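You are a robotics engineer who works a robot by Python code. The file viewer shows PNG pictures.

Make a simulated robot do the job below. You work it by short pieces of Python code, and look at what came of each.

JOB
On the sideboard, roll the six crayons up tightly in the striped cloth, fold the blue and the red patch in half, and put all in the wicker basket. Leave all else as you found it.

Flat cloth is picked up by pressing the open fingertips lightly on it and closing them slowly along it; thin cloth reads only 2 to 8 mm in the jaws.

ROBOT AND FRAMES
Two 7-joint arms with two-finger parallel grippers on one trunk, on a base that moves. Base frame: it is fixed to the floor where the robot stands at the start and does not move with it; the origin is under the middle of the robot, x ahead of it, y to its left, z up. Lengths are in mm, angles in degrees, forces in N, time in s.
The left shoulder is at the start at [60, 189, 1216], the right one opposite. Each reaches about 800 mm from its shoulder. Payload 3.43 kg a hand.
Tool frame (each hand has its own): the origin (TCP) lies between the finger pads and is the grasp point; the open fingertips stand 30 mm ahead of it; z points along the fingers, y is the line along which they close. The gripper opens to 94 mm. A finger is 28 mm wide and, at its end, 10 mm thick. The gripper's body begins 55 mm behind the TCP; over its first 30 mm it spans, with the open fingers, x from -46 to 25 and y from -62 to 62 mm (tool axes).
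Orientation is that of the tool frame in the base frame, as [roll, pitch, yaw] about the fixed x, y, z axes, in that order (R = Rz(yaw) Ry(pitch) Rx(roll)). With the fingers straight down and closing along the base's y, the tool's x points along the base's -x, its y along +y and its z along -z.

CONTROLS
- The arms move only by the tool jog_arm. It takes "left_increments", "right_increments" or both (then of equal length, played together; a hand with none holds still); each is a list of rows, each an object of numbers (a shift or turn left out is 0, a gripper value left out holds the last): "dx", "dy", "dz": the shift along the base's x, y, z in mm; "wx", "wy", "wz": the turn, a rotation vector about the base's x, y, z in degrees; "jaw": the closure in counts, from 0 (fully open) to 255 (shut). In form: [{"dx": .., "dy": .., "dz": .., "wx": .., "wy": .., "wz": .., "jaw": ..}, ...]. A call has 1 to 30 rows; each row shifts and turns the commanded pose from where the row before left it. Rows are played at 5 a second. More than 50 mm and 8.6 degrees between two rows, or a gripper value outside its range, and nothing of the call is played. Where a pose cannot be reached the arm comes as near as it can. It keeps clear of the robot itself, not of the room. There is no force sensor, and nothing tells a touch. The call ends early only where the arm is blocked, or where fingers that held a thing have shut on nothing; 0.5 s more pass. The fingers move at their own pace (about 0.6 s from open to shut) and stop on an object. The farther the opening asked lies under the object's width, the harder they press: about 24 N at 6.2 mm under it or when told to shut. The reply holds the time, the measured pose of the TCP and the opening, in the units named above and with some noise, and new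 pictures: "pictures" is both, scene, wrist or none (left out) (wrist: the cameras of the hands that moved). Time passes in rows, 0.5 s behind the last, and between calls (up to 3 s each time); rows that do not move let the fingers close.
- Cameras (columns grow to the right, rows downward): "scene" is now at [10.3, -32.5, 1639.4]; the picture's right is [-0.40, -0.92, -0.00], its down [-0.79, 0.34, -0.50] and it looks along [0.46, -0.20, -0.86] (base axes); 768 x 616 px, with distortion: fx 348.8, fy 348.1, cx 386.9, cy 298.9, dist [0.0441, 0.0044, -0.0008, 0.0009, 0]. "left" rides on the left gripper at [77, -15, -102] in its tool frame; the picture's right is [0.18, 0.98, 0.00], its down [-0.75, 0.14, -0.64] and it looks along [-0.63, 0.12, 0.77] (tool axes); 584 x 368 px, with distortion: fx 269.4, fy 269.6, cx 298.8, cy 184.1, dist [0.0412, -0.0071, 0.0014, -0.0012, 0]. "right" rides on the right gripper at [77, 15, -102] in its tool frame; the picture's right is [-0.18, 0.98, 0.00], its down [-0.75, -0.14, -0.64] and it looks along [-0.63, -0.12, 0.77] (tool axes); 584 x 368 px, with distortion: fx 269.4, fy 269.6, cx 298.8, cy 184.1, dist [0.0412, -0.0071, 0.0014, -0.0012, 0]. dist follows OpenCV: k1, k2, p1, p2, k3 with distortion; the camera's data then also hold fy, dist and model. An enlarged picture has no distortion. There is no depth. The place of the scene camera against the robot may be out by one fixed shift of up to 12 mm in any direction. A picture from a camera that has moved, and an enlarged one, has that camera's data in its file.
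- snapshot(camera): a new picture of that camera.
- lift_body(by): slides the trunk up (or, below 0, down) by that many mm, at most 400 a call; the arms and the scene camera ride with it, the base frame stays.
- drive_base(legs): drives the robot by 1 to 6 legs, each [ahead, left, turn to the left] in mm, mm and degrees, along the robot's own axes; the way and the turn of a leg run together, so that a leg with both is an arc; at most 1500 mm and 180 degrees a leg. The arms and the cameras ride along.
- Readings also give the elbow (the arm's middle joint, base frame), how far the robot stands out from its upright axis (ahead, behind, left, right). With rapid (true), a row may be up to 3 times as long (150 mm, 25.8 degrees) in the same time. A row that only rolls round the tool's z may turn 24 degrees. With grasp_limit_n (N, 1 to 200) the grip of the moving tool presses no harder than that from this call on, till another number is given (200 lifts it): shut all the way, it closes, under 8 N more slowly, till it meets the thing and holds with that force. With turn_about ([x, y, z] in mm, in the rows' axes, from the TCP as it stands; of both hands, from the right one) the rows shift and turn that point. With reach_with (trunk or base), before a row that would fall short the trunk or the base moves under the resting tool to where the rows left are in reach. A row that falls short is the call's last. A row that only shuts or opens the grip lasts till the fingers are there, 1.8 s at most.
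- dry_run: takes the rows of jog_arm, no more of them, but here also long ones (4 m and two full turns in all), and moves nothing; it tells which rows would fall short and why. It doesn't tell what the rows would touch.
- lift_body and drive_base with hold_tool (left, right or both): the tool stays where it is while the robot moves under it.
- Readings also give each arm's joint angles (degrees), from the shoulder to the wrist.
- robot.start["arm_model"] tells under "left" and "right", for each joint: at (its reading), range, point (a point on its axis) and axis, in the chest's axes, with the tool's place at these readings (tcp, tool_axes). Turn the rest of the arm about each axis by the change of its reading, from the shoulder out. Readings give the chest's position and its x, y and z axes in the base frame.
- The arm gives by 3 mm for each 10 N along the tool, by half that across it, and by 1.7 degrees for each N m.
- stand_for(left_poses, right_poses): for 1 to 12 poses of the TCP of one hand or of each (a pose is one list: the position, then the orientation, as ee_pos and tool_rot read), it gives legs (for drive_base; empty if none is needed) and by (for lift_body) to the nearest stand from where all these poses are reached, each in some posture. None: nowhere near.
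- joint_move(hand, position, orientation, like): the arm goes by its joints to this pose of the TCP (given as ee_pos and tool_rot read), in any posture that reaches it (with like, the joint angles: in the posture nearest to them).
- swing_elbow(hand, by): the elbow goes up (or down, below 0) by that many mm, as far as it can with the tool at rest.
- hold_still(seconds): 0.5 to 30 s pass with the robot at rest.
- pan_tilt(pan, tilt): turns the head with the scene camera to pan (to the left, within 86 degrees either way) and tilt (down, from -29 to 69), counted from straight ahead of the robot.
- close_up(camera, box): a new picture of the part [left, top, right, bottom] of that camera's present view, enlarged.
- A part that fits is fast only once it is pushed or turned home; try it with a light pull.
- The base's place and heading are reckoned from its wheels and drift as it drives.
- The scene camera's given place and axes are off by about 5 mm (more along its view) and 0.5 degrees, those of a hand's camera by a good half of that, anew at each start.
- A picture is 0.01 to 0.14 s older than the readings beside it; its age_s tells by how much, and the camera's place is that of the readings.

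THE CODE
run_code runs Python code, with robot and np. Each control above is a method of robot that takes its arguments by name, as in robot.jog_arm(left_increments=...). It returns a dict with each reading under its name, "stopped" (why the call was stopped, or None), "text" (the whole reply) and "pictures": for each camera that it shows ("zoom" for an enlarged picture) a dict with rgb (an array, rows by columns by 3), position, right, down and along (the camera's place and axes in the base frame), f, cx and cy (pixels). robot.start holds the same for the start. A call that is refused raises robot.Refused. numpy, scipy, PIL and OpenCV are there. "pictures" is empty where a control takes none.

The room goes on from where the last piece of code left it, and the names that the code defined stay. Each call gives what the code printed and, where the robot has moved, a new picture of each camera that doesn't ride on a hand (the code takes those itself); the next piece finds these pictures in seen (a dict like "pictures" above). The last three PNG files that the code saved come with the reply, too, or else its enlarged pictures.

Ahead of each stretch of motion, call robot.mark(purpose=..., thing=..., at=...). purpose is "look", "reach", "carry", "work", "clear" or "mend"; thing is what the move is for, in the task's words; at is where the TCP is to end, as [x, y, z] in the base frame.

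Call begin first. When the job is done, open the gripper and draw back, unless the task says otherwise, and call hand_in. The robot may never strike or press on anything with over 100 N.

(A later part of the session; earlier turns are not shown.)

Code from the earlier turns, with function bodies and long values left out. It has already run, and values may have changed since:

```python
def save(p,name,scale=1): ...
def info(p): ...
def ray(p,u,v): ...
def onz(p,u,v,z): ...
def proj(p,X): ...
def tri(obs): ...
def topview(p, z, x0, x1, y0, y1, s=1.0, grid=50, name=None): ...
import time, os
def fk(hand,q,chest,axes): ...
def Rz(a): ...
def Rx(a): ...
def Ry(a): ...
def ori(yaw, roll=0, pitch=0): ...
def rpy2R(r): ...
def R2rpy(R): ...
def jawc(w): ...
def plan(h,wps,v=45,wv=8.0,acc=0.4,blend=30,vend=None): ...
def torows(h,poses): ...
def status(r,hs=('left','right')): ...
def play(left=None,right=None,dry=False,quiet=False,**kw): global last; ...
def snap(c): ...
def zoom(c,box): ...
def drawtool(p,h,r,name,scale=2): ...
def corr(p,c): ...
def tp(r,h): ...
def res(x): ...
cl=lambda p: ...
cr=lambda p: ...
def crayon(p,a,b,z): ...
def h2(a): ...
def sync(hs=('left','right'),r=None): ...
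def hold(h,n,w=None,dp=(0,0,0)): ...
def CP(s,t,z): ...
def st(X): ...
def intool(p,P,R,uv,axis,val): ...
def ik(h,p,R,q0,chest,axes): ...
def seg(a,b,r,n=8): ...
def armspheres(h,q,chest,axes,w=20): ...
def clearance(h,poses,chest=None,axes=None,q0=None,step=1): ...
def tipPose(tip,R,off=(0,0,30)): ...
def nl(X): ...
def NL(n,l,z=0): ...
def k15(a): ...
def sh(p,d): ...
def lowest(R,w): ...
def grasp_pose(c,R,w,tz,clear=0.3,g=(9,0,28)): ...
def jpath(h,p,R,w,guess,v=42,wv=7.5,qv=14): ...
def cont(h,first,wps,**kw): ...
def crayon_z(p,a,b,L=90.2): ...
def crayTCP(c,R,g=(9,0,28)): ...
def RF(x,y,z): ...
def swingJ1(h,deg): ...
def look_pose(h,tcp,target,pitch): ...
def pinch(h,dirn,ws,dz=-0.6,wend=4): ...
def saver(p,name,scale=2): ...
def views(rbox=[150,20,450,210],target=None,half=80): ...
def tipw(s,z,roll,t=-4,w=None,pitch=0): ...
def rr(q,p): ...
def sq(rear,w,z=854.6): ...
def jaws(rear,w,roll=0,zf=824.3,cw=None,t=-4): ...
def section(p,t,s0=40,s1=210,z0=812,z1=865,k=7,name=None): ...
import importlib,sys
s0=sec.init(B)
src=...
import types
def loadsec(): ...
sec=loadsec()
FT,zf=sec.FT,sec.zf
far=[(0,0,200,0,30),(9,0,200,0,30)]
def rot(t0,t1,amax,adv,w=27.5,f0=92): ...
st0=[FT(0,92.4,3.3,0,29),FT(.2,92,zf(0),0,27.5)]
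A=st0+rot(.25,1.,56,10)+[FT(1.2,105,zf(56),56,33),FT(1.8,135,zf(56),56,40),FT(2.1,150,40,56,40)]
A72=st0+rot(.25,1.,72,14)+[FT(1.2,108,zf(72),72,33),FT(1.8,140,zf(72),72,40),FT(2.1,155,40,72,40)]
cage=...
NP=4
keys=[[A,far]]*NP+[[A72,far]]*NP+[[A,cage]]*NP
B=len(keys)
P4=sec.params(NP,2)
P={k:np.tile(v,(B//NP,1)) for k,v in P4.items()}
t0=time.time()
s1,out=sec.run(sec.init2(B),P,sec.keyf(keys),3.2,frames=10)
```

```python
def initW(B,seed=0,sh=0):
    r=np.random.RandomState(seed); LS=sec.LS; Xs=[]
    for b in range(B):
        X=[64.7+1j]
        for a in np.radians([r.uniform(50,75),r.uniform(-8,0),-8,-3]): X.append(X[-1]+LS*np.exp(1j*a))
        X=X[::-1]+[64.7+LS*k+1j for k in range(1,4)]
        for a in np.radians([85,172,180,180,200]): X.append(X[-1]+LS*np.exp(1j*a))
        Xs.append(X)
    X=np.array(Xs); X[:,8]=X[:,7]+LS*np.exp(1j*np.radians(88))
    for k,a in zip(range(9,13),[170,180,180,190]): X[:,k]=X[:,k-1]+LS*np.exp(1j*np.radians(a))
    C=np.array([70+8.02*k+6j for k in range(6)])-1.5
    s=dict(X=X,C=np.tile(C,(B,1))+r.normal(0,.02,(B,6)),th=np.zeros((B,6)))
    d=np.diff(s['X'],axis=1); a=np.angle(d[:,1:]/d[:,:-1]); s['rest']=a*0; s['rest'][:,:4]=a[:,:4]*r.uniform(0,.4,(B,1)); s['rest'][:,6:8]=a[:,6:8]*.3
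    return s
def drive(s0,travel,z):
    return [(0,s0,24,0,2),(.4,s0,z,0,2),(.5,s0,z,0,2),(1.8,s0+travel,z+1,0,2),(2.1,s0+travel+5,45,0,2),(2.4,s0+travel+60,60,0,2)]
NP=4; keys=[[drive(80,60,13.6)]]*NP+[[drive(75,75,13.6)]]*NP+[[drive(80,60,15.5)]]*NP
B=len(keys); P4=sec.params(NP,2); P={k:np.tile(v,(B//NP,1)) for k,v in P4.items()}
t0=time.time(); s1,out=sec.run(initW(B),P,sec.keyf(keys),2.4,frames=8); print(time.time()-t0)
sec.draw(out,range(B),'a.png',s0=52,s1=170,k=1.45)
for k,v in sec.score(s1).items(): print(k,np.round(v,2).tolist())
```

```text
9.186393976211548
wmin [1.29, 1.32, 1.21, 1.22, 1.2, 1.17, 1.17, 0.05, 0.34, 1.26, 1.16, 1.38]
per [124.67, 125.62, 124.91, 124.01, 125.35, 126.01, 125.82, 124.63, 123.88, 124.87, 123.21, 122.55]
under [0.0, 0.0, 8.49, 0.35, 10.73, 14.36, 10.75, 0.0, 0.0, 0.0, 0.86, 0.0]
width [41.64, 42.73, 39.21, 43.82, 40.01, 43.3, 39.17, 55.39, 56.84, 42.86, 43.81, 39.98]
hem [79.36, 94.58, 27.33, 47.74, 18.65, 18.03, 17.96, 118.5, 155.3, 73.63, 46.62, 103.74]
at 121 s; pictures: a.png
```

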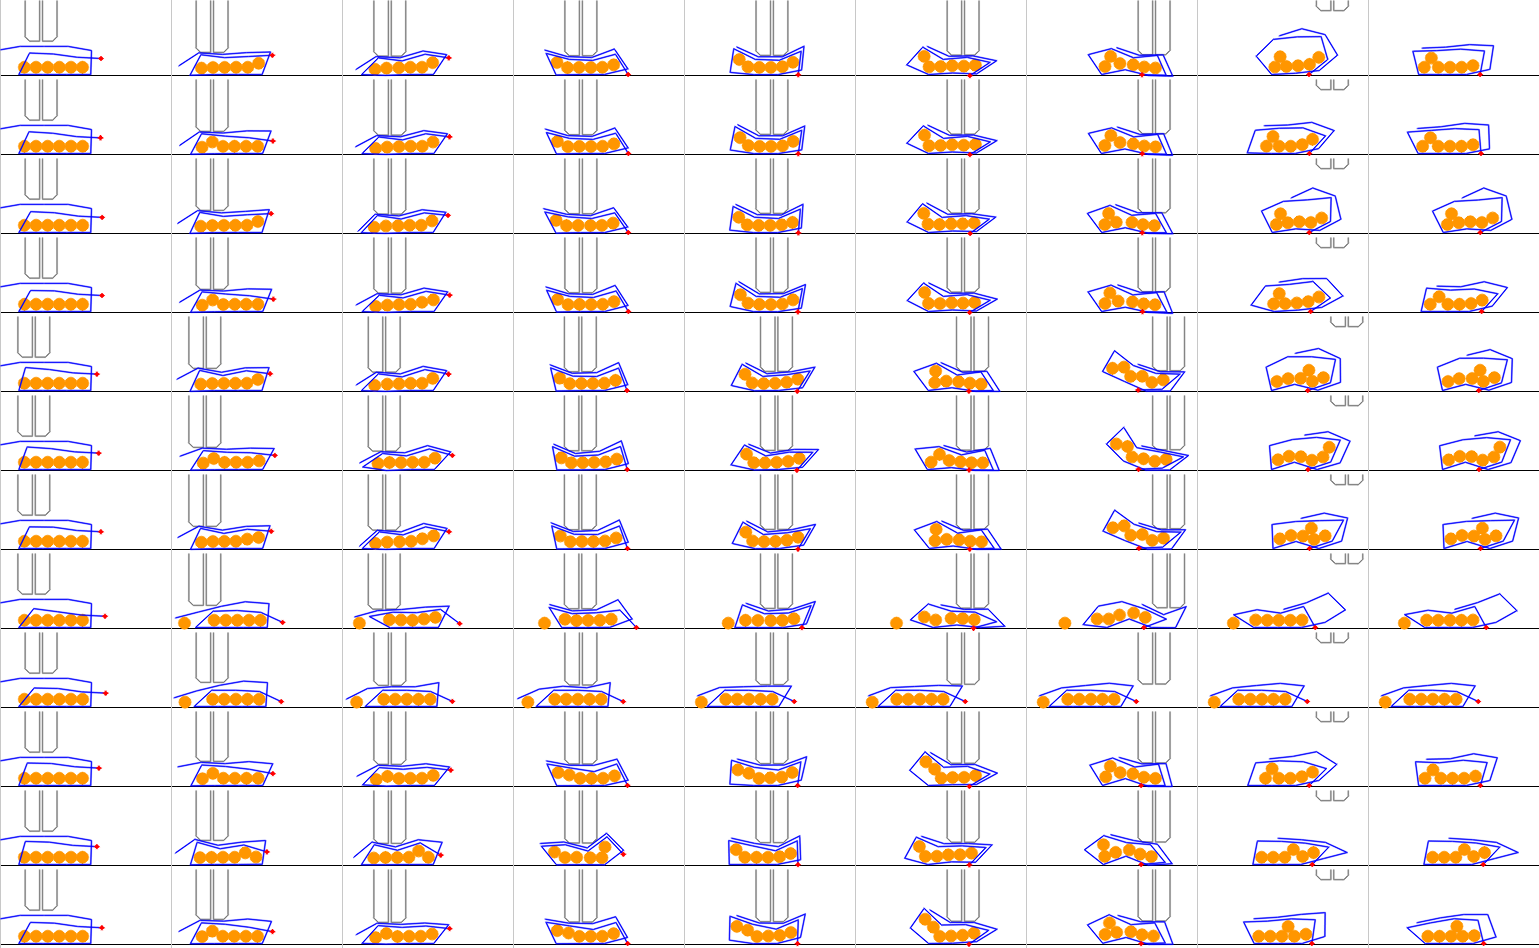

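```python
import inspect
zr,zl=views()
zs=zoom('scene',[215,280,365,420]); save(zs,'c.png')
import os; print(os.getcwd(), os.listdir('.'))
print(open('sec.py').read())
```

```text
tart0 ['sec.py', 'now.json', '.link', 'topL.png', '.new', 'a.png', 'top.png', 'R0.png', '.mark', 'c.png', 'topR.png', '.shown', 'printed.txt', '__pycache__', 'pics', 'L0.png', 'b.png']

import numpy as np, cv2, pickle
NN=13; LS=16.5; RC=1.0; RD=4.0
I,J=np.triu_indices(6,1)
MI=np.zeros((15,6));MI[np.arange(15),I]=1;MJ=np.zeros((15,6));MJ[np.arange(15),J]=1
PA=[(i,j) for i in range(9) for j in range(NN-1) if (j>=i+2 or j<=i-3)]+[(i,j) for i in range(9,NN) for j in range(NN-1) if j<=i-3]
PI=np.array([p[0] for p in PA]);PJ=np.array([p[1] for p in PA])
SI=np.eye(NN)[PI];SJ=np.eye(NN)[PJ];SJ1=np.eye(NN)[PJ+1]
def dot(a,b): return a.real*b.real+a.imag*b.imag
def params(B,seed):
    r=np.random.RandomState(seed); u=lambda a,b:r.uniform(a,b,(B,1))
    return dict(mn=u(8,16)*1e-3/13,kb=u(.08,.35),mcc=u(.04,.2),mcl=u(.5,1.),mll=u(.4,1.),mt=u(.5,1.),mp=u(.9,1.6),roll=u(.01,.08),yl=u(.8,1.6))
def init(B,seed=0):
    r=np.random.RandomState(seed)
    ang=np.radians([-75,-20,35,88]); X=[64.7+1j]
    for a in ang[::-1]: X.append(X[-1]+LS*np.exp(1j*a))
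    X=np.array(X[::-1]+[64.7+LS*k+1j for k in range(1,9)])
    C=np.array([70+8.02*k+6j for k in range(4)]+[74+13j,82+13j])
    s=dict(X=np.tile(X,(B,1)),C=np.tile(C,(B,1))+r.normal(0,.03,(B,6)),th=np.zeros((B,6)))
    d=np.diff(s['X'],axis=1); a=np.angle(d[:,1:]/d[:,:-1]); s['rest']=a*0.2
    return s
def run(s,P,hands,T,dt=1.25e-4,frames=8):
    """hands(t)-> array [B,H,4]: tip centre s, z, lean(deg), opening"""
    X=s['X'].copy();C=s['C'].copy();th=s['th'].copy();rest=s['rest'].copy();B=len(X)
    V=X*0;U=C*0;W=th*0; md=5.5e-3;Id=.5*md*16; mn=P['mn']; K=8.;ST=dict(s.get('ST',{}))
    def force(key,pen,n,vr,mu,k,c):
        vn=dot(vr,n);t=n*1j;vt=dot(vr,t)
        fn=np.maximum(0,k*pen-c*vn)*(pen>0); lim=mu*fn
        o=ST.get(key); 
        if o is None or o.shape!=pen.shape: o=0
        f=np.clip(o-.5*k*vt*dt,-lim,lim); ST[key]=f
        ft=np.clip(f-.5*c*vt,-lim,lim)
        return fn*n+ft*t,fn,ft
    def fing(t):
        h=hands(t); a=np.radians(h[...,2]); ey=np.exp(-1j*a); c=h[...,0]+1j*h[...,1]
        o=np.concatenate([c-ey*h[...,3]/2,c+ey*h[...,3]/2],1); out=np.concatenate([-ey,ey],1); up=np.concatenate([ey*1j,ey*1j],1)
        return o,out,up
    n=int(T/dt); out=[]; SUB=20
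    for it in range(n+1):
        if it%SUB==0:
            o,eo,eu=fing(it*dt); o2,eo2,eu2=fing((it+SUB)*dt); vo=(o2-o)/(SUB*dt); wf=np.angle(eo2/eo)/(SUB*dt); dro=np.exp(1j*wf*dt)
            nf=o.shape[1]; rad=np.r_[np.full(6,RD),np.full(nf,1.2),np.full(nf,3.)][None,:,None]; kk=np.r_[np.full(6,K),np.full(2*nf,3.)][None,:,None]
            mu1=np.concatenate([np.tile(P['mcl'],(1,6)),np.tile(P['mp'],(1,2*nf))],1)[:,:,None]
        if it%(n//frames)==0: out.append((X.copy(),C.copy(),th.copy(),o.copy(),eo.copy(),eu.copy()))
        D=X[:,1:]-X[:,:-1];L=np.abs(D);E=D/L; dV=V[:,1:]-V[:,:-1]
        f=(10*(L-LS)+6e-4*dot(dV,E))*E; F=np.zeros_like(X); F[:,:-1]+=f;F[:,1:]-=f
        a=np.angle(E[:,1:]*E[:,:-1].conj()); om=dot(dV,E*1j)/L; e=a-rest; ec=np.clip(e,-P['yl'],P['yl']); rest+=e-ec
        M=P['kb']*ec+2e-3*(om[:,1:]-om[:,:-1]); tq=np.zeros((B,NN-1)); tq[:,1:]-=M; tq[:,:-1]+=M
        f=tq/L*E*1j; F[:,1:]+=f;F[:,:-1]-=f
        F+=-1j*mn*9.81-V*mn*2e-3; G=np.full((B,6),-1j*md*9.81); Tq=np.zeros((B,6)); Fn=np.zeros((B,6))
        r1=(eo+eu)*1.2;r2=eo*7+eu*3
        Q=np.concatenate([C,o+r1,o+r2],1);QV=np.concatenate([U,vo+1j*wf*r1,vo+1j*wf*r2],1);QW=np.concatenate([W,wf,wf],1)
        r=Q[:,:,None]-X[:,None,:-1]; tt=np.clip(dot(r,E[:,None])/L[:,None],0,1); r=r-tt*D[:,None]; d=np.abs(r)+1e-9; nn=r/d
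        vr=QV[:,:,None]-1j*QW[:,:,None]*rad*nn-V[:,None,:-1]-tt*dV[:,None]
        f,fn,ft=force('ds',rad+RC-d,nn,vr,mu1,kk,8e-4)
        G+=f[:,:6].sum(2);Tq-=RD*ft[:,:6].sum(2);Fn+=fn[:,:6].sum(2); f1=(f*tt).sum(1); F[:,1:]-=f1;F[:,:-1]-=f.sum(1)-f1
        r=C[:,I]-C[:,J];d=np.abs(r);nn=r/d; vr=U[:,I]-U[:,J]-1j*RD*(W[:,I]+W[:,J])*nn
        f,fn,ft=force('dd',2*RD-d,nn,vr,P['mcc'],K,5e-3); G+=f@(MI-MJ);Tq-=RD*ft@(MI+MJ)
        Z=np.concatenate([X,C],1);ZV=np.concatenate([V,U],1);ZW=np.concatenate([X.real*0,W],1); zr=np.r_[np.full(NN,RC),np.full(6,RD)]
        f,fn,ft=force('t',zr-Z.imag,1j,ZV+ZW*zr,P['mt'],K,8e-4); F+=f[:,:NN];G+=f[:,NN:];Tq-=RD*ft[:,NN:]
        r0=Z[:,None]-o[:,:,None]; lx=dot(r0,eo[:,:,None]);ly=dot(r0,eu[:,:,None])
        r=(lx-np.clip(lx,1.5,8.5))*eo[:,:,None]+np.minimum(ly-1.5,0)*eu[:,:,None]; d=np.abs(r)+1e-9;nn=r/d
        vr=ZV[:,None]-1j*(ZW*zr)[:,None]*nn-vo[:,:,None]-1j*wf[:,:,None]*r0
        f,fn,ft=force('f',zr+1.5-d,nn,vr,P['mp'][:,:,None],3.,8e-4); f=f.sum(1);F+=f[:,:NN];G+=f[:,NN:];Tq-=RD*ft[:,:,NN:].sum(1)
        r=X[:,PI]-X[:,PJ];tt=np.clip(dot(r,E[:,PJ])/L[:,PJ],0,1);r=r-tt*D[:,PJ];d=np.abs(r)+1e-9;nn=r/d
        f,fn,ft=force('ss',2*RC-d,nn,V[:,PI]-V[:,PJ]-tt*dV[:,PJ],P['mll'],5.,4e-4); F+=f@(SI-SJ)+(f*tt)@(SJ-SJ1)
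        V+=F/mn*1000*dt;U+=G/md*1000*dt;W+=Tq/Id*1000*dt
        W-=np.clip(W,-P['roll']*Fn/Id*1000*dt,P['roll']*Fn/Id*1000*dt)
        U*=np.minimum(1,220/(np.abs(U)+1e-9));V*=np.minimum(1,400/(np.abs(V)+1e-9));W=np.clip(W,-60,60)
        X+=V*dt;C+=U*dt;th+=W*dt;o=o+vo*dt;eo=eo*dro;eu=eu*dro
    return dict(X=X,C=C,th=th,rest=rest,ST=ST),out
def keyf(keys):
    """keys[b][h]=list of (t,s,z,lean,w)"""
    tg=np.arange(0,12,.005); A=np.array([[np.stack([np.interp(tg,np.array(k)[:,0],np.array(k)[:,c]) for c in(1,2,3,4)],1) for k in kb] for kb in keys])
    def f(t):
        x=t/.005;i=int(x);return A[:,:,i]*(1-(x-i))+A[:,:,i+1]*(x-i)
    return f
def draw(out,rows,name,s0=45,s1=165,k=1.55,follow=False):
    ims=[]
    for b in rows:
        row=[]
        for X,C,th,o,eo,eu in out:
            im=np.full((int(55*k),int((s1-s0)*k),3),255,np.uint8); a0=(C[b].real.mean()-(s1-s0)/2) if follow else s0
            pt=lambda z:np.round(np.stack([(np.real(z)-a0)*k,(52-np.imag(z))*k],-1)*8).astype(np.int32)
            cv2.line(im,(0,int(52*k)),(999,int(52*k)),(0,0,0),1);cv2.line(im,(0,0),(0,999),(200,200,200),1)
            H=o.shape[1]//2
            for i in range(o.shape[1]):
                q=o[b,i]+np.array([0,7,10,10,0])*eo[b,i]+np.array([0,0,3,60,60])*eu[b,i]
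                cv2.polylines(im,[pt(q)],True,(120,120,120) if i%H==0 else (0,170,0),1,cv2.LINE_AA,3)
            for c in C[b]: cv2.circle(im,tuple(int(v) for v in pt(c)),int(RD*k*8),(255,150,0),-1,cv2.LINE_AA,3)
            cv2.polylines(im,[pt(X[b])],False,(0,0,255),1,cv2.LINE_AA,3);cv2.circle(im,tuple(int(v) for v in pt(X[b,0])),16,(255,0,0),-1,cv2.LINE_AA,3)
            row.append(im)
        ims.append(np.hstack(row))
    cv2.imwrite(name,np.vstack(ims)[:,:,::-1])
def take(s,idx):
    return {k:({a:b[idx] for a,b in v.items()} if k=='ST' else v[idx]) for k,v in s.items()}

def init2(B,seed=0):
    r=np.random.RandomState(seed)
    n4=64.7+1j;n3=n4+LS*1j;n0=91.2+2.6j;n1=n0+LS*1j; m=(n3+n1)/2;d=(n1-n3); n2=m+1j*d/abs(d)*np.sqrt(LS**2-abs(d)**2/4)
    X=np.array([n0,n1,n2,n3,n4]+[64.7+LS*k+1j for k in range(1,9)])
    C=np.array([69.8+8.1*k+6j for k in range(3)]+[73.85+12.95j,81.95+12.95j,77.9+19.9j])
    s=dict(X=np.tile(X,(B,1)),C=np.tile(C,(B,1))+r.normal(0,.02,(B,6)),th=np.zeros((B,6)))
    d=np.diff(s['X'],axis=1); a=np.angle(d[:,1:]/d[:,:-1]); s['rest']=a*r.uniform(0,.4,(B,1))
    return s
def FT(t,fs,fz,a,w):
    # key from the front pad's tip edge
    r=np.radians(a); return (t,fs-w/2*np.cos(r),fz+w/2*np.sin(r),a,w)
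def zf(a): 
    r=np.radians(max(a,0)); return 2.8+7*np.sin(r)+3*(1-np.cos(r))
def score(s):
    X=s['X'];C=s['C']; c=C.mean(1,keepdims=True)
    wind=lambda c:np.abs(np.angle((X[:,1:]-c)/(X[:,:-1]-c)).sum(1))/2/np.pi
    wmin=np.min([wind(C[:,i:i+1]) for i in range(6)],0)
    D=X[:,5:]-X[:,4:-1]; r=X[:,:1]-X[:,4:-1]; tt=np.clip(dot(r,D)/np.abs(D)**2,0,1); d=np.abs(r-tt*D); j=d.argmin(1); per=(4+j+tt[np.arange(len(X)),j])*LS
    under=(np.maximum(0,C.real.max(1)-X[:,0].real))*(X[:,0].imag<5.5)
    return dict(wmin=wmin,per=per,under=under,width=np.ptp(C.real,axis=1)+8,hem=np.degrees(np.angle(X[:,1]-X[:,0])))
at 121 s; pictures: a.png, b.png, c.png
```

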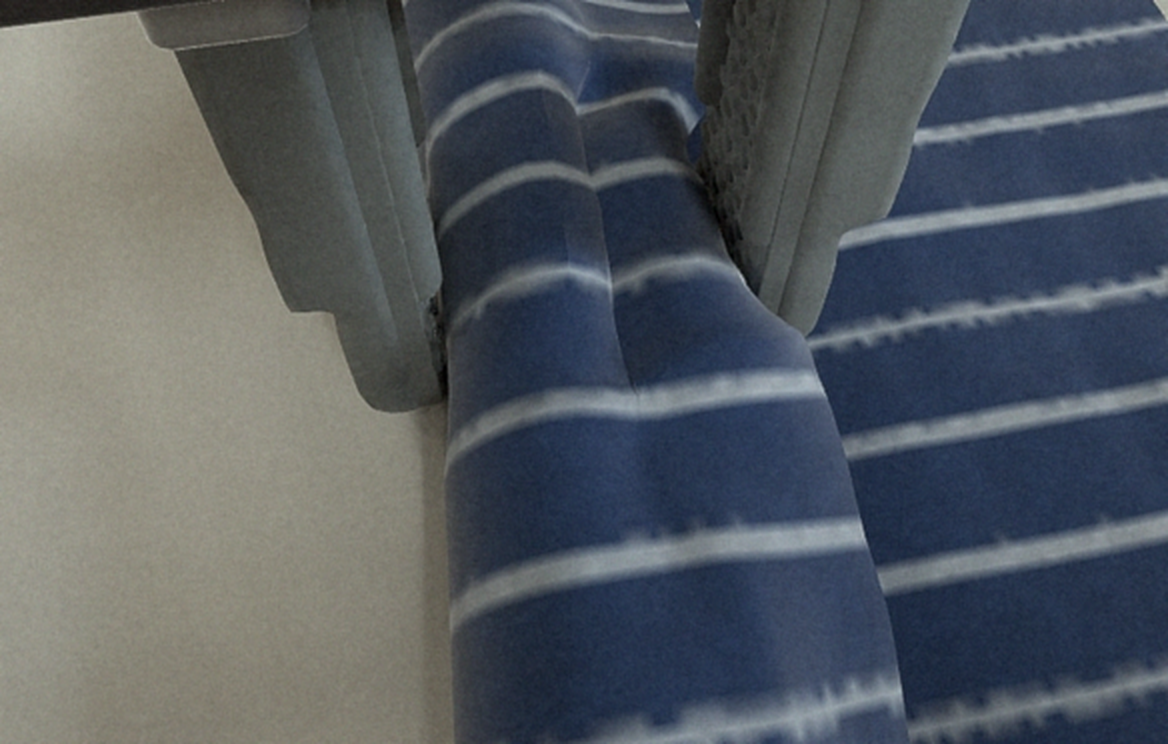

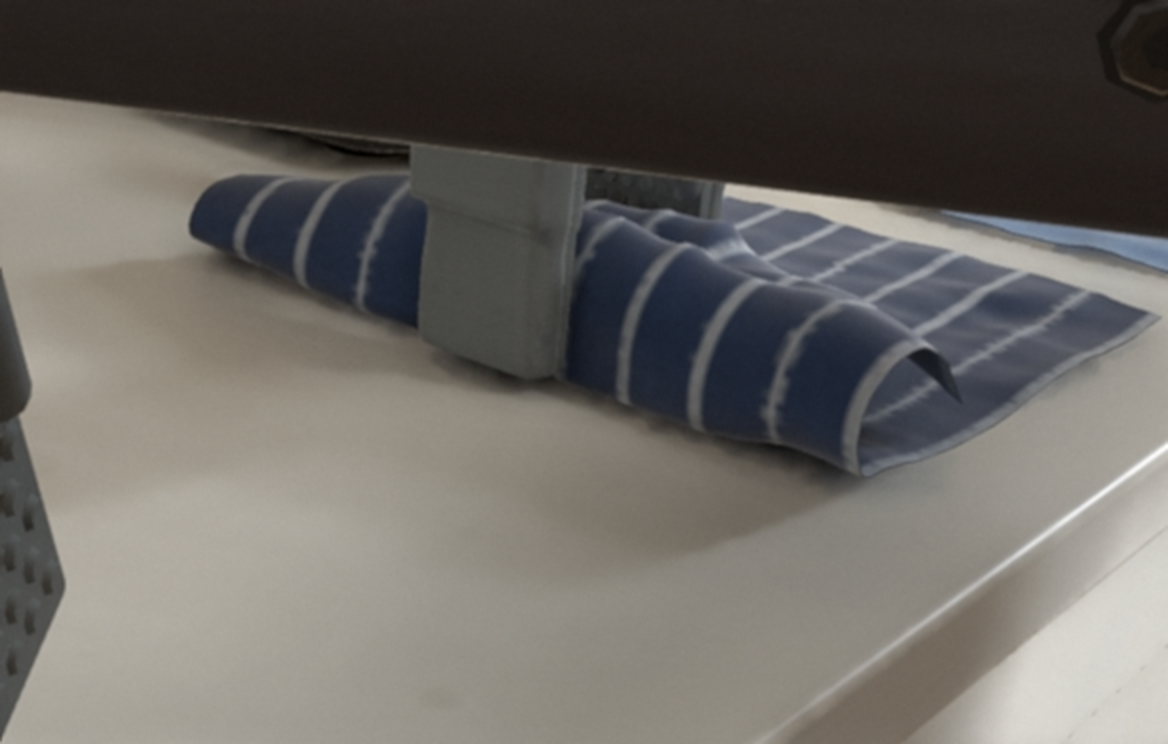

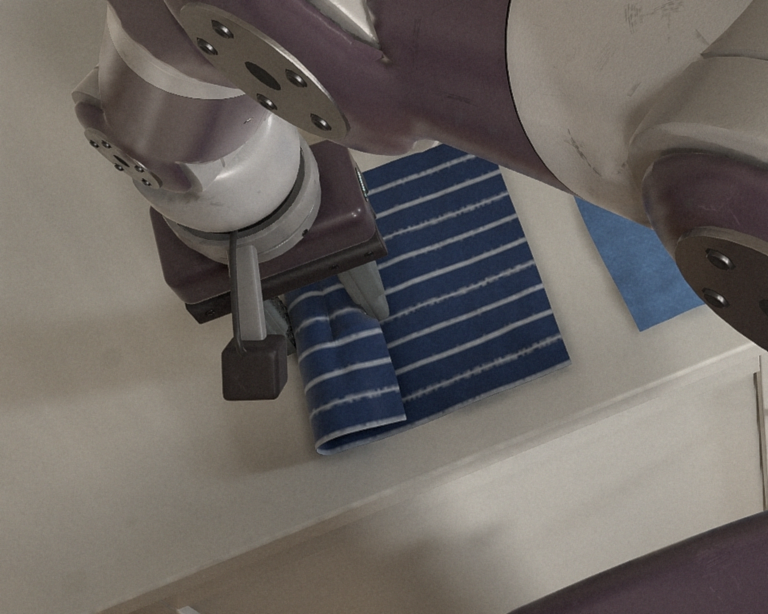

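```python
import time
sec=loadsec()
print(os.cpu_count())
B=12
P=sec.params(B,1); s=sec.init2(B,1)
# squeeze state -> open slowly with the rear pad fixed
keys=[[[ (0,76.5,3.5,0,28),(0.15,76.5,3.5,0,28),(0.6,82.5,3.5,0,40),(0.9,82.5,3.5,0,40),(1.4,89.5,3.5,0,54),(1.7,89.5,3.5,0,54),(2.0,89.5,40,0,58),(12,89.5,40,0,58)]] for b in range(B)]
t0=time.time(); s1,out=sec.run(s,P,sec.keyf(keys),2.2,frames=7); print(time.time()-t0)
sec.draw(out,range(B),'a.png')
print(np.round(s1['X'][:,0],1)); print(np.round(np.sort(s1['C'].real,1),1))
```

```text
2
9.448723077774048
[ 82.3+10.7j 108.3 +3.2j 113.7 +6.7j  78.4 +5.j  109.6 +3.9j 108.4 +3.4j
 116.5 +9.5j 109.5 +3.5j 103.9 +3.2j 108.3 +3.4j  79.1+10.4j  70.3 +9.4j]
[[ 53.1  61.1  66.8  72.6  80.5 100.3]
 [ 68.5  73.1  77.7  83.2  88.8  96.8]
 [ 69.4  74.4  79.4  87.4  95.4 103.3]
 [ 52.6  60.6  69.1  84.5  93.2 114.7]
 [ 68.6  72.6  76.6  82.7  88.9  96.9]
 [ 68.5  73.1  77.8  83.3  88.9  96.9]
 [ 70.3  78.3  86.3  94.3 102.3 110.5]
 [ 68.6  72.6  76.6  82.9  89.1  97.1]
 [ 67.5  68.6  76.5  81.5  86.4  94.4]
 [ 68.5  72.8  77.1  83.   88.9  96.9]
 [ 52.1  60.1  68.5  76.6  84.9 100.4]
 [ 50.1  58.1  66.3  82.2  90.5 107. ]]
at 121 s; pictures: a.png
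```

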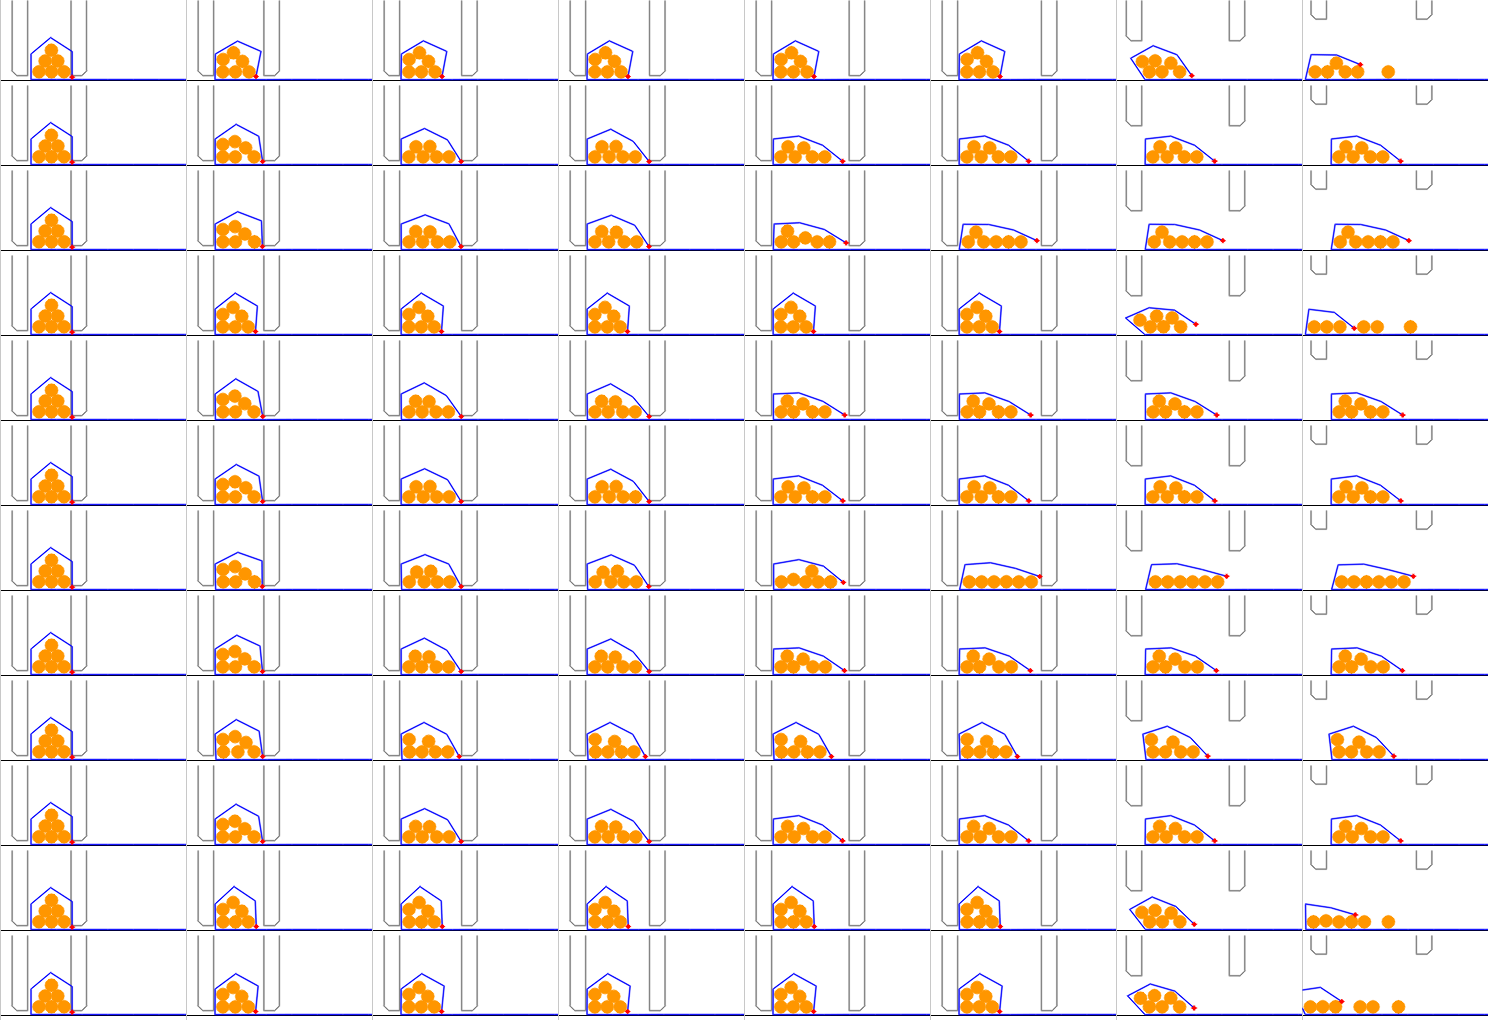

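```python
src=open('sec.py').read()
if 'pin=False' not in src:
    src=src.replace("def run(s,P,hands,T,dt=1.25e-4,frames=8):","def run(s,P,hands,T,dt=1.25e-4,frames=8,pin=False):")
    src=src.replace("f,fn,ft=force('ds',rad+RC-d,nn,vr,mu1,kk,8e-4)","pen=rad+RC-d\n        if pin: pen[:,6:,10:]=-1\n        f,fn,ft=force('ds',pen,nn,vr,mu1,kk,8e-4)")
    src=src.replace("f,fn,ft=force('f',zr+1.5-d,nn,vr,P['mp'][:,:,None],3.,8e-4)","pen=zr+1.5-d\n        if pin:\n            pen[:,:,10:13]=-1; m=(o[:,0]+o[:,nf//2])/2\n            F[:,10]+=3*(m+eo[:,0]*1.05-X[:,10]-eu[:,0]*0.3)-1e-3*(V[:,10]-vo[:,0]);F[:,11]+=3*(m+eu[:,0]*16.2-X[:,11])-1e-3*(V[:,11]-vo[:,0]);F[:,12]+=3*(m-eo[:,0]*1.05-X[:,12]-eu[:,0]*0.3)-1e-3*(V[:,12]-vo[:,0])\n        f,fn,ft=force('f',pen,nn,vr,P['mp'][:,:,None],3.,8e-4)")
    open('sec.py','w').write(src)
sec=loadsec()
good=[1,2,4,5,6,7,9]
def mk(B,seed,kind):
    r=np.random.RandomState(seed); s=sec.init2(B,seed); 
    for b in range(B):
        k=kind[b%len(kind)]
        if k==0: C=np.array([70.3+8.03*i+6j for i in range(6)]); ang=[85,2,-8,-14]
        if k==1: C=np.array([70.3+8.03*i+6j for i in range(5)]+[74.3+13j]); ang=[88,12,-18,-32]
        if k==2: C=np.array([70.3+8.03*i+6j for i in range(4)]+[74.3+13j,82.4+13j]); ang=[88,14,-22,-45]
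        if k==3: C=np.array([62.3+8.03*i+6j for i in range(6)]); ang=[128,10,-5,-8]
        X=[64.7+1j]
        for a in ang: X.append(X[-1]+16.5*np.exp(1j*np.radians(a)))
        X=np.array(X[::-1]+[64.7+16.5*k+1j for k in range(1,9)])
        X[11]=X[10]+1.05+16.45j; X[12]=X[10]+2.1
        s['X'][b]=X; s['C'][b]=C+r.normal(0,.02,6)
    d=np.diff(s['X'],axis=1); a=np.angle(d[:,1:]/d[:,:-1]); s['rest']=a*r.uniform(0,.3,(B,1)); return s
B=12;P=sec.params(B,2); s=mk(B,2,[0,1,2,3])
def key1(zp,sb=83,se=158):
    c=113.; ks=[(0,164.75,1.5,0,4.2)]
    for i,a in enumerate(np.radians([20,45,70,95,120])): ks.append((0.15*(i+1),c+50*np.cos(a)*0.95,2+47*np.sin(a),0,4.2))
    ks+=[(0.95,sb,26,0,4.2),(1.3,sb,zp,0,4.2),(1.4,sb,zp,0,4.2),(2.6,se,zp,0,4.2),(2.8,se+5,6,0,4.2),(12,se+5,6,0,4.2)]
    return [ks]
keys=[key1([12.5,13.5,12.5][b//4],sb=[83,83,78][b//4]) for b in range(B)]
t0=time.time(); s2,out=sec.run(s,P,sec.keyf(keys),3.0,frames=10,pin=True); print(time.time()-t0)
sec.draw(out,range(B),'a.png',s0=50,s1=180,k=1.3)
print({k:np.round(v,1) for k,v in sec.score(s2).items()})
```

```text
13.170200824737549
{'wmin': array([1.1, 1. , 1. , 0.5, 0.9, 1. , 0.9, 1. , 0.9, 1. , 1.1, 1. ]), 'per': array([129.7, 128.1, 129.2,  88.9, 139.7, 127.8, 122. , 142. , 139.7,
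       125.2, 114.1, 141. ]), 'under': array([17.2,  5.8,  6.1, 34. ,  0. ,  6. ,  0. ,  0. ,  0. , 20.5, 18.1,
        2.8]), 'width': array([30.4, 39.8, 41.3, 72.1, 48.4, 40.6, 49.1, 50.2, 48.6, 43.9, 38.3,
       48.4]), 'hem': array([  -3.4,   25.1,   24.5,  148.5,  -27.1,   24.2,  167.3, -171.2,
        -29.8,   -1.8,   -0. ,    7.1])}
at 121 s; pictures: a.png
```

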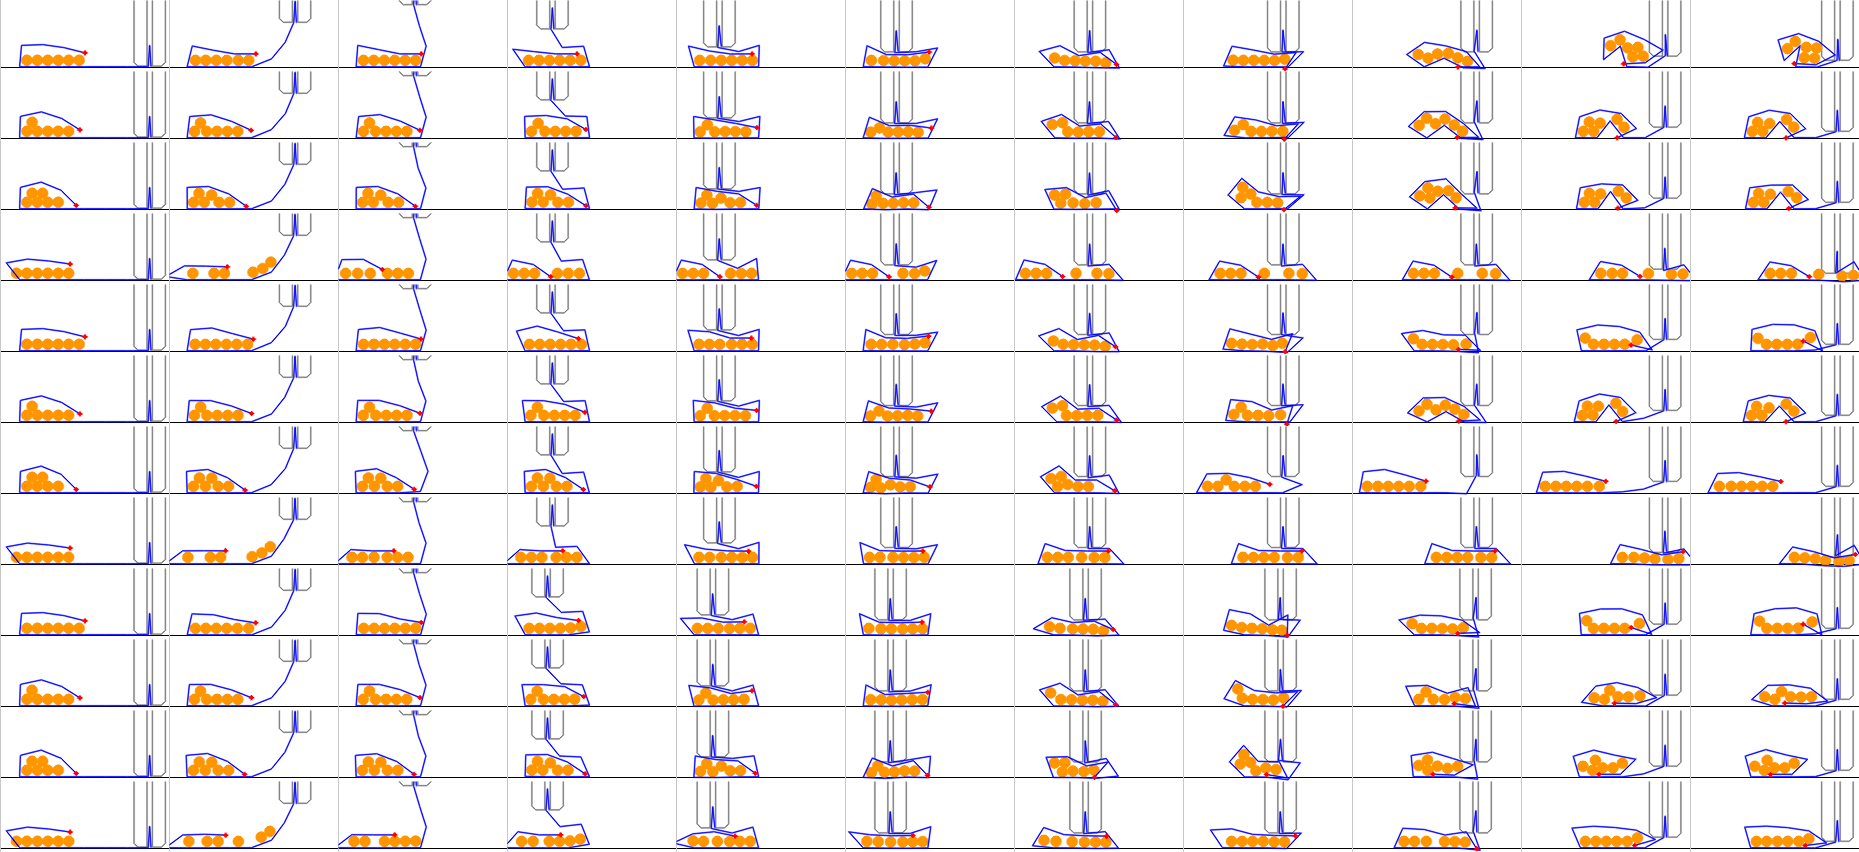

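```python
def Bpose(c,phi):
    """slot position for a B wall: crease at node c (114.2 or 130.7 ..), wall angle phi"""
    L=163.7-c; a=np.radians(phi); return c+L*np.cos(a)*0.985,1.3+L*np.sin(a)*0.985
def rkeys(lst,lean=20):
    return [(t,s,z,lean if t>0 else 0,4.2) for t,s,z in lst]+[(12,lst[-1][1],lst[-1][2],lean,4.2)]
def key2(var):
    zp=11.6
    up=[(0,164.75,1.5),(0.2,158,18),(0.4,143,31),(0.6,132,35)]
    if var==0:   # two strokes, B lowered during the second
        R=rkeys(up+[(1.9,132,35),(2.3,146,32),(2.7,160,18),(3.0,164,6)])
        L=[(0,66,45,0,0),(0.5,66,30,0,0),(0.9,66,zp,0,0),(1.5,100,zp,0,0),(1.65,100,26,0,0),(1.8,84,26,0,0),(2.0,84,zp,0,0),(2.7,122,zp,0,0),(3.0,122,30,0,0),(12,122,30,0,0)]
    if var==1:   # one long stroke
        R=rkeys(up+[(1.4,132,35),(1.8,146,32),(2.1,160,18),(2.4,164,6)])
        L=[(0,62,45,0,0),(0.5,62,30,0,0),(0.9,62,zp,0,0),(2.1,128,zp,0,0),(2.6,128,zp,0,0),(3.0,128,30,0,0),(12,128,30,0,0)]
    if var==2:   # rising pushes on the rear wall
        R=rkeys(up+[(2.2,132,35),(2.5,146,32),(2.75,160,18),(3.0,164,6)])
        L=[(0,45,1,0,0),(0.6,52,0.3,0,0),(0.75,55,0.5,0,0),(1.0,60,9,0,0),(1.3,73,16,0,0),(1.45,66,10,0,0),(1.6,69,0.3,0,0),(1.7,71.5,0.5,0,0),(1.95,76.5,9,0,0),(2.25,90,16,0,0),(12,90,16,0,0)]
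    return [R,L]
B=12;P=sec.params(B,3); s=mk(B,3,[0,1,2,1])
keys=[key2(b//4) for b in range(B)]
t0=time.time(); s2,out=sec.run(s,P,sec.keyf(keys),3.3,frames=11,pin=True); print(time.time()-t0)
sec.draw(out,range(B),'a.png',s0=50,s1=175,k=1.25)
print({k:np.round(v,1) for k,v in sec.score(s2).items()})
```

```text
15.21822190284729
{'wmin': array([1. , 1. , 1. , 1. , 1. , 1. , 0.7, 1. , 1. , 1. , 1. , 1. ]), 'per': array([152.2, 151. , 158.7, 150.9, 131.7, 144. , 165. , 144.1, 132. ,
       128.3, 132.8, 129.4]), 'under': array([ 0. ,  0. ,  0. ,  0. , 11.5,  0. ,  0. ,  0. ,  0. ,  0. ,  0. ,
        0. ]), 'width': array([50.4, 57.5, 47.7, 46.2, 47.3, 47.7, 39.3, 47.8, 38.8, 43.2, 35.4,
       42.3]), 'hem': array([140.7, 138.3, 131.7,  77.8,   0. ,  13.5,  69.3,  13.5,  15.7,
        90.7, -26. , 123.1])}
at 121 s; pictures: a.png
```

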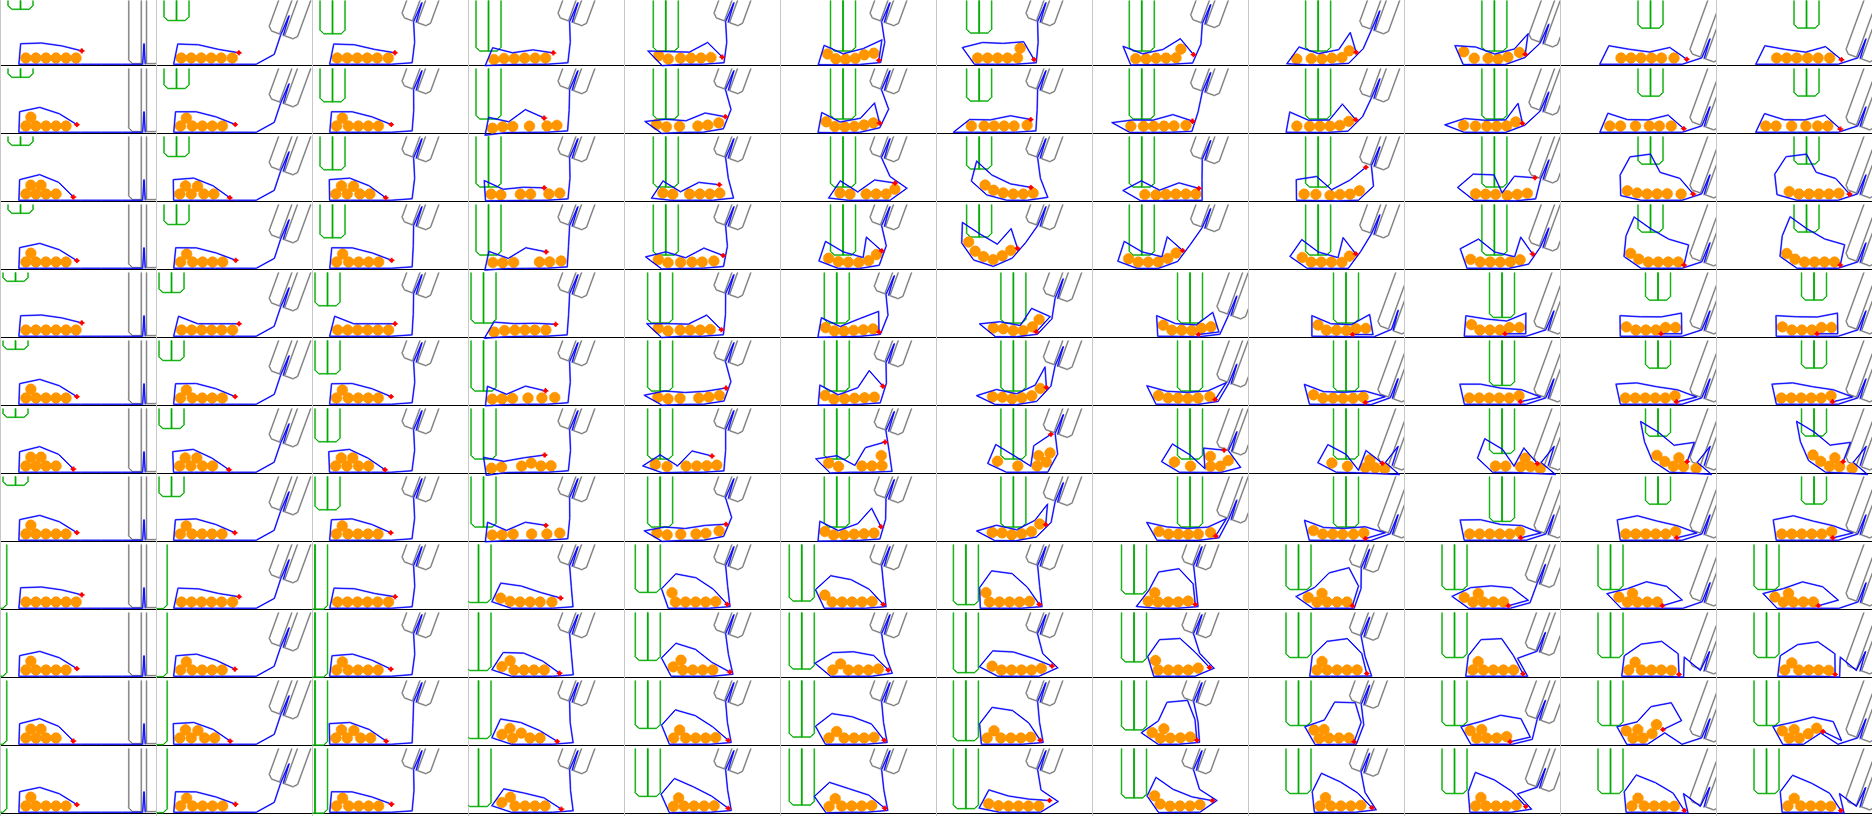

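```python
def stage(s,P,keys,T,pin,frames=4):
    return sec.run(s,P,sec.keyf(keys),T,frames=frames,pin=pin)
def ext(k): return k+[(12,)+tuple(k[-1][1:])]
def rearx(s,b,zlo=0.5): 
    X=s['X'][b]; return X[:9].real.min()-1
B=12;P=sec.params(B,4); P['mp']=np.random.RandomState(1).uniform(.7,1.2,(B,1)); s=mk(B,4,[0,1,2,1,2,1,0,1,2,1,2,1])
cre=np.array([130.7,130.7,130.7,114.2,114.2,114.2]*2); OUT=[]
# 1 raise B
keys=[];Rp=[];Lp=[]
for b in range(B):
    L=163.7-cre[b]; k=[(0,164.75,1.5,0,4.2)]+[(0.15*(i+1),cre[b]+1+L*np.cos(a)*.99,1.5+L*np.sin(a)*.99,10*(i+1),4.2) for i,a in enumerate(np.radians([20,42,64,82]))]
    keys.append([ext(k),ext([(0,30,1,0,0),(0.8,rearx(s,b)-12,1,0,0)])]); Rp.append(k[-1][1:]); Lp.append((rearx(s,b)-12,1))
s,o=stage(s,P,keys,0.9,True,1); OUT+=o[1:]
# 2 strokes
def stroke(s,Rp,Lp,dR=None,fw=16,up=15):
    keys=[];Rn=[];Ln=[]
    for b in range(B):
        x=rearx(s,b)-10; l=Lp[b]; k=[(0,l[0],l[1],0,0),(0.12,min(l[0],x)-3,l[1]*.8,0,0),(0.3,min(l[0],x)-2,1,0,0),(0.45,x+1,1,0,0),(1.0,x+1+fw,1+up,0,0)]
        r1=Rp[b] if dR is None else dR(b,s)
        keys.append([ext([(0,)+tuple(Rp[b]),(0.45,)+tuple(Rp[b]),(1.0,)+tuple(r1)]),ext(k)]); Rn.append(r1); Ln.append(k[-1][1:3])
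    s,o=stage(s,P,keys,1.1,True,2); return s,o[1:],Rn,Ln
def Rat(phi,slide=4):
    def f(b,s):
        c=s['X'][b,int(round((cre[b]-64.7)/16.5))+4].real+slide; L=163.7-cre[b]; a=np.radians(phi); return (c+1+L*np.cos(a)*.99,1.5+L*np.sin(a)*.99,40 if phi>30 else 20,4.2)
    return f
s,o,Rp,Lp=stroke(s,Rp,Lp,Rat(85)); OUT+=o
s,o,Rp,Lp=stroke(s,Rp,Lp,Rat(75)); OUT+=o
s,o,Rp,Lp=stroke(s,Rp,Lp,Rat(40)); OUT+=o
s,o,Rp,Lp=stroke(s,Rp,Lp,Rat(8),fw=8,up=8); OUT+=o
sec.draw(OUT,range(B),'a.png',s0=55,s1=185,k=1.4)
print({k:np.round(v,1) for k,v in sec.score(s).items()}); sA=s;PA_=P;RpA=Rp;LpA=Lp
```

```text
{'wmin': array([0.6, 0.8, 0.9, 0.9, 1. , 1. , 0.9, 1. , 0.5, 0.9, 1. , 0.9]), 'per': array([126.7, 128. , 124.9, 124.3, 123.7, 125.2, 127.3, 157.8,  94.7,
       126.4, 123. , 132. ]), 'under': array([0., 0., 0., 0., 0., 0., 0., 0., 0., 0., 0., 0.]), 'width': array([53.1, 52.4, 48.7, 47.6, 48. , 48.3, 52.3, 54.1, 48.4, 48.1, 44.7,
       47.2]), 'hem': array([ 168.2,  179.9,  170.4,  156.6,  156.7,  156.1, -180. ,  125.5,
        157.2,  176.2,  144.7,  180. ])}
at 121 s; pictures: a.png
```

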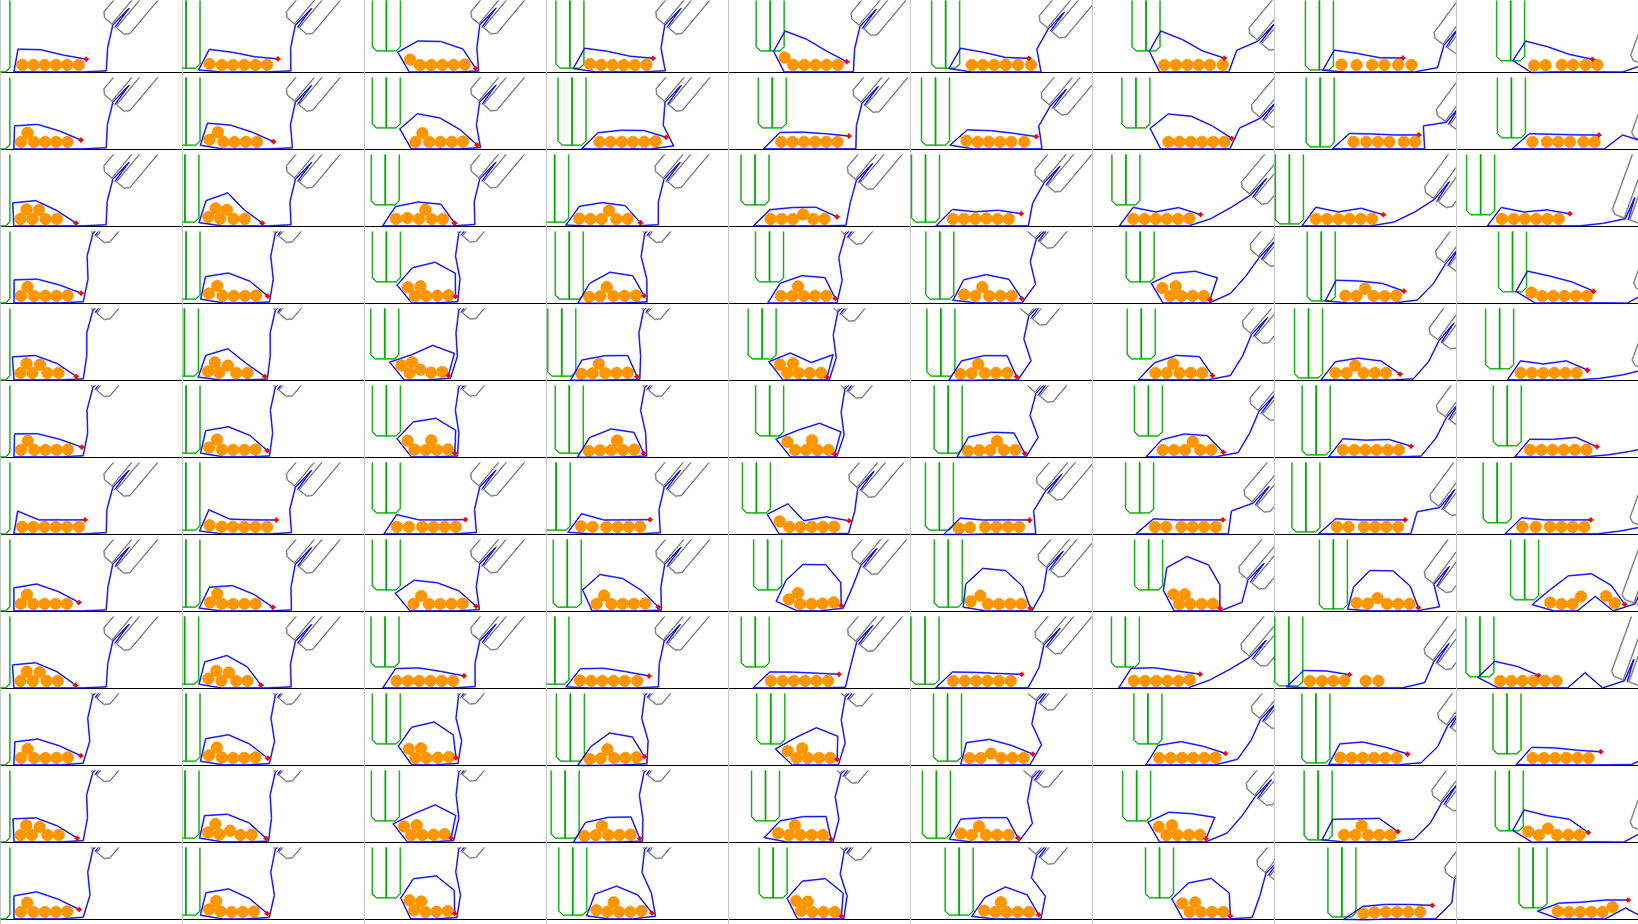

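```python
def trial(B,seed,kinds,cre,up,fw1,fw2,mp=(.7,1.2),draw=True,phi0=82,slide=6):
    P=sec.params(B,seed); P['mp']=np.random.RandomState(seed).uniform(*mp,(B,1)); s=mk(B,seed,kinds); OUT=[]
    cre=np.resize(cre,B);up=np.resize(up,B);fw1=np.resize(fw1,B);fw2=np.resize(fw2,B)
    keys=[];Rp=[];Lp=[]
    for b in range(B):
        L=163.7-cre[b]; k=[(0,164.75,1.5,0,4.2)]+[(0.15*(i+1),cre[b]+1+L*np.cos(a)*.99,1.5+L*np.sin(a)*.99,10*(i+1),4.2) for i,a in enumerate(np.radians([20,42,64,phi0]))]
        x=rearx(s,b)-10.5
        k+=[(0.8,)+k[-1][1:],(1.4,k[-1][1]+slide)+k[-1][2:]]
        for i,a in enumerate(np.radians([65,45,25,5])): k.append((1.4+.22*(i+1),cre[b]+slide+i+2+L*np.cos(a)*.99,1.5+L*np.sin(a)*.99,40-8*i,4.2))
        l=[(0,30,1,0,0),(0.3,x,1,0,0),(0.8,x+1,1,0,0),(1.2,x+1+fw1[b],1+up[b],0,0),(2.2,x+1+fw1[b]+fw2[b],1+up[b],0,0),(2.5,x+1+fw1[b]+fw2[b],1+up[b],0,0),(2.9,x+fw1[b]+fw2[b]-15,4+up[b],0,0)]
        keys.append([ext(k),ext(l)])
    s,o=stage(s,P,keys,3.3,True,11)
    if draw: sec.draw(o[2:],range(B),'a.png',s0=55,s1=185,k=1.4)
    print({k:np.round(v,1) for k,v in sec.score(s).items()}); return s,P
sA,PA_=trial(12,5,[1,2,0,1,2,1],[114.2],[10,10,10,14,14,14],[10],[26]*6+[34]*6)
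```

```text
{'wmin': array([1. , 1. , 1. , 1. , 1. , 0.9, 1. , 1. , 1. , 1. , 1. , 1. ]), 'per': array([126.4, 136. , 152.1, 115.2, 139.2, 126.8, 137.3, 147.7, 137. ,
       142.3, 138.7, 117.1]), 'under': array([0. , 0. , 0. , 3.4, 0. , 0. , 0. , 0. , 0. , 0. , 0. , 6.2]), 'width': array([48. , 47.9, 48. , 37.9, 48.2, 51.2, 45.5, 42.4, 47.3, 50.6, 49.1,
       41.9]), 'hem': array([153.7, 154.9, 157.2,   4.3, 148. , 177.6, 142.6, 143.4, 140.8,
       150.8, 140.9,  21.7])}
at 121 s; pictures: a.png
```

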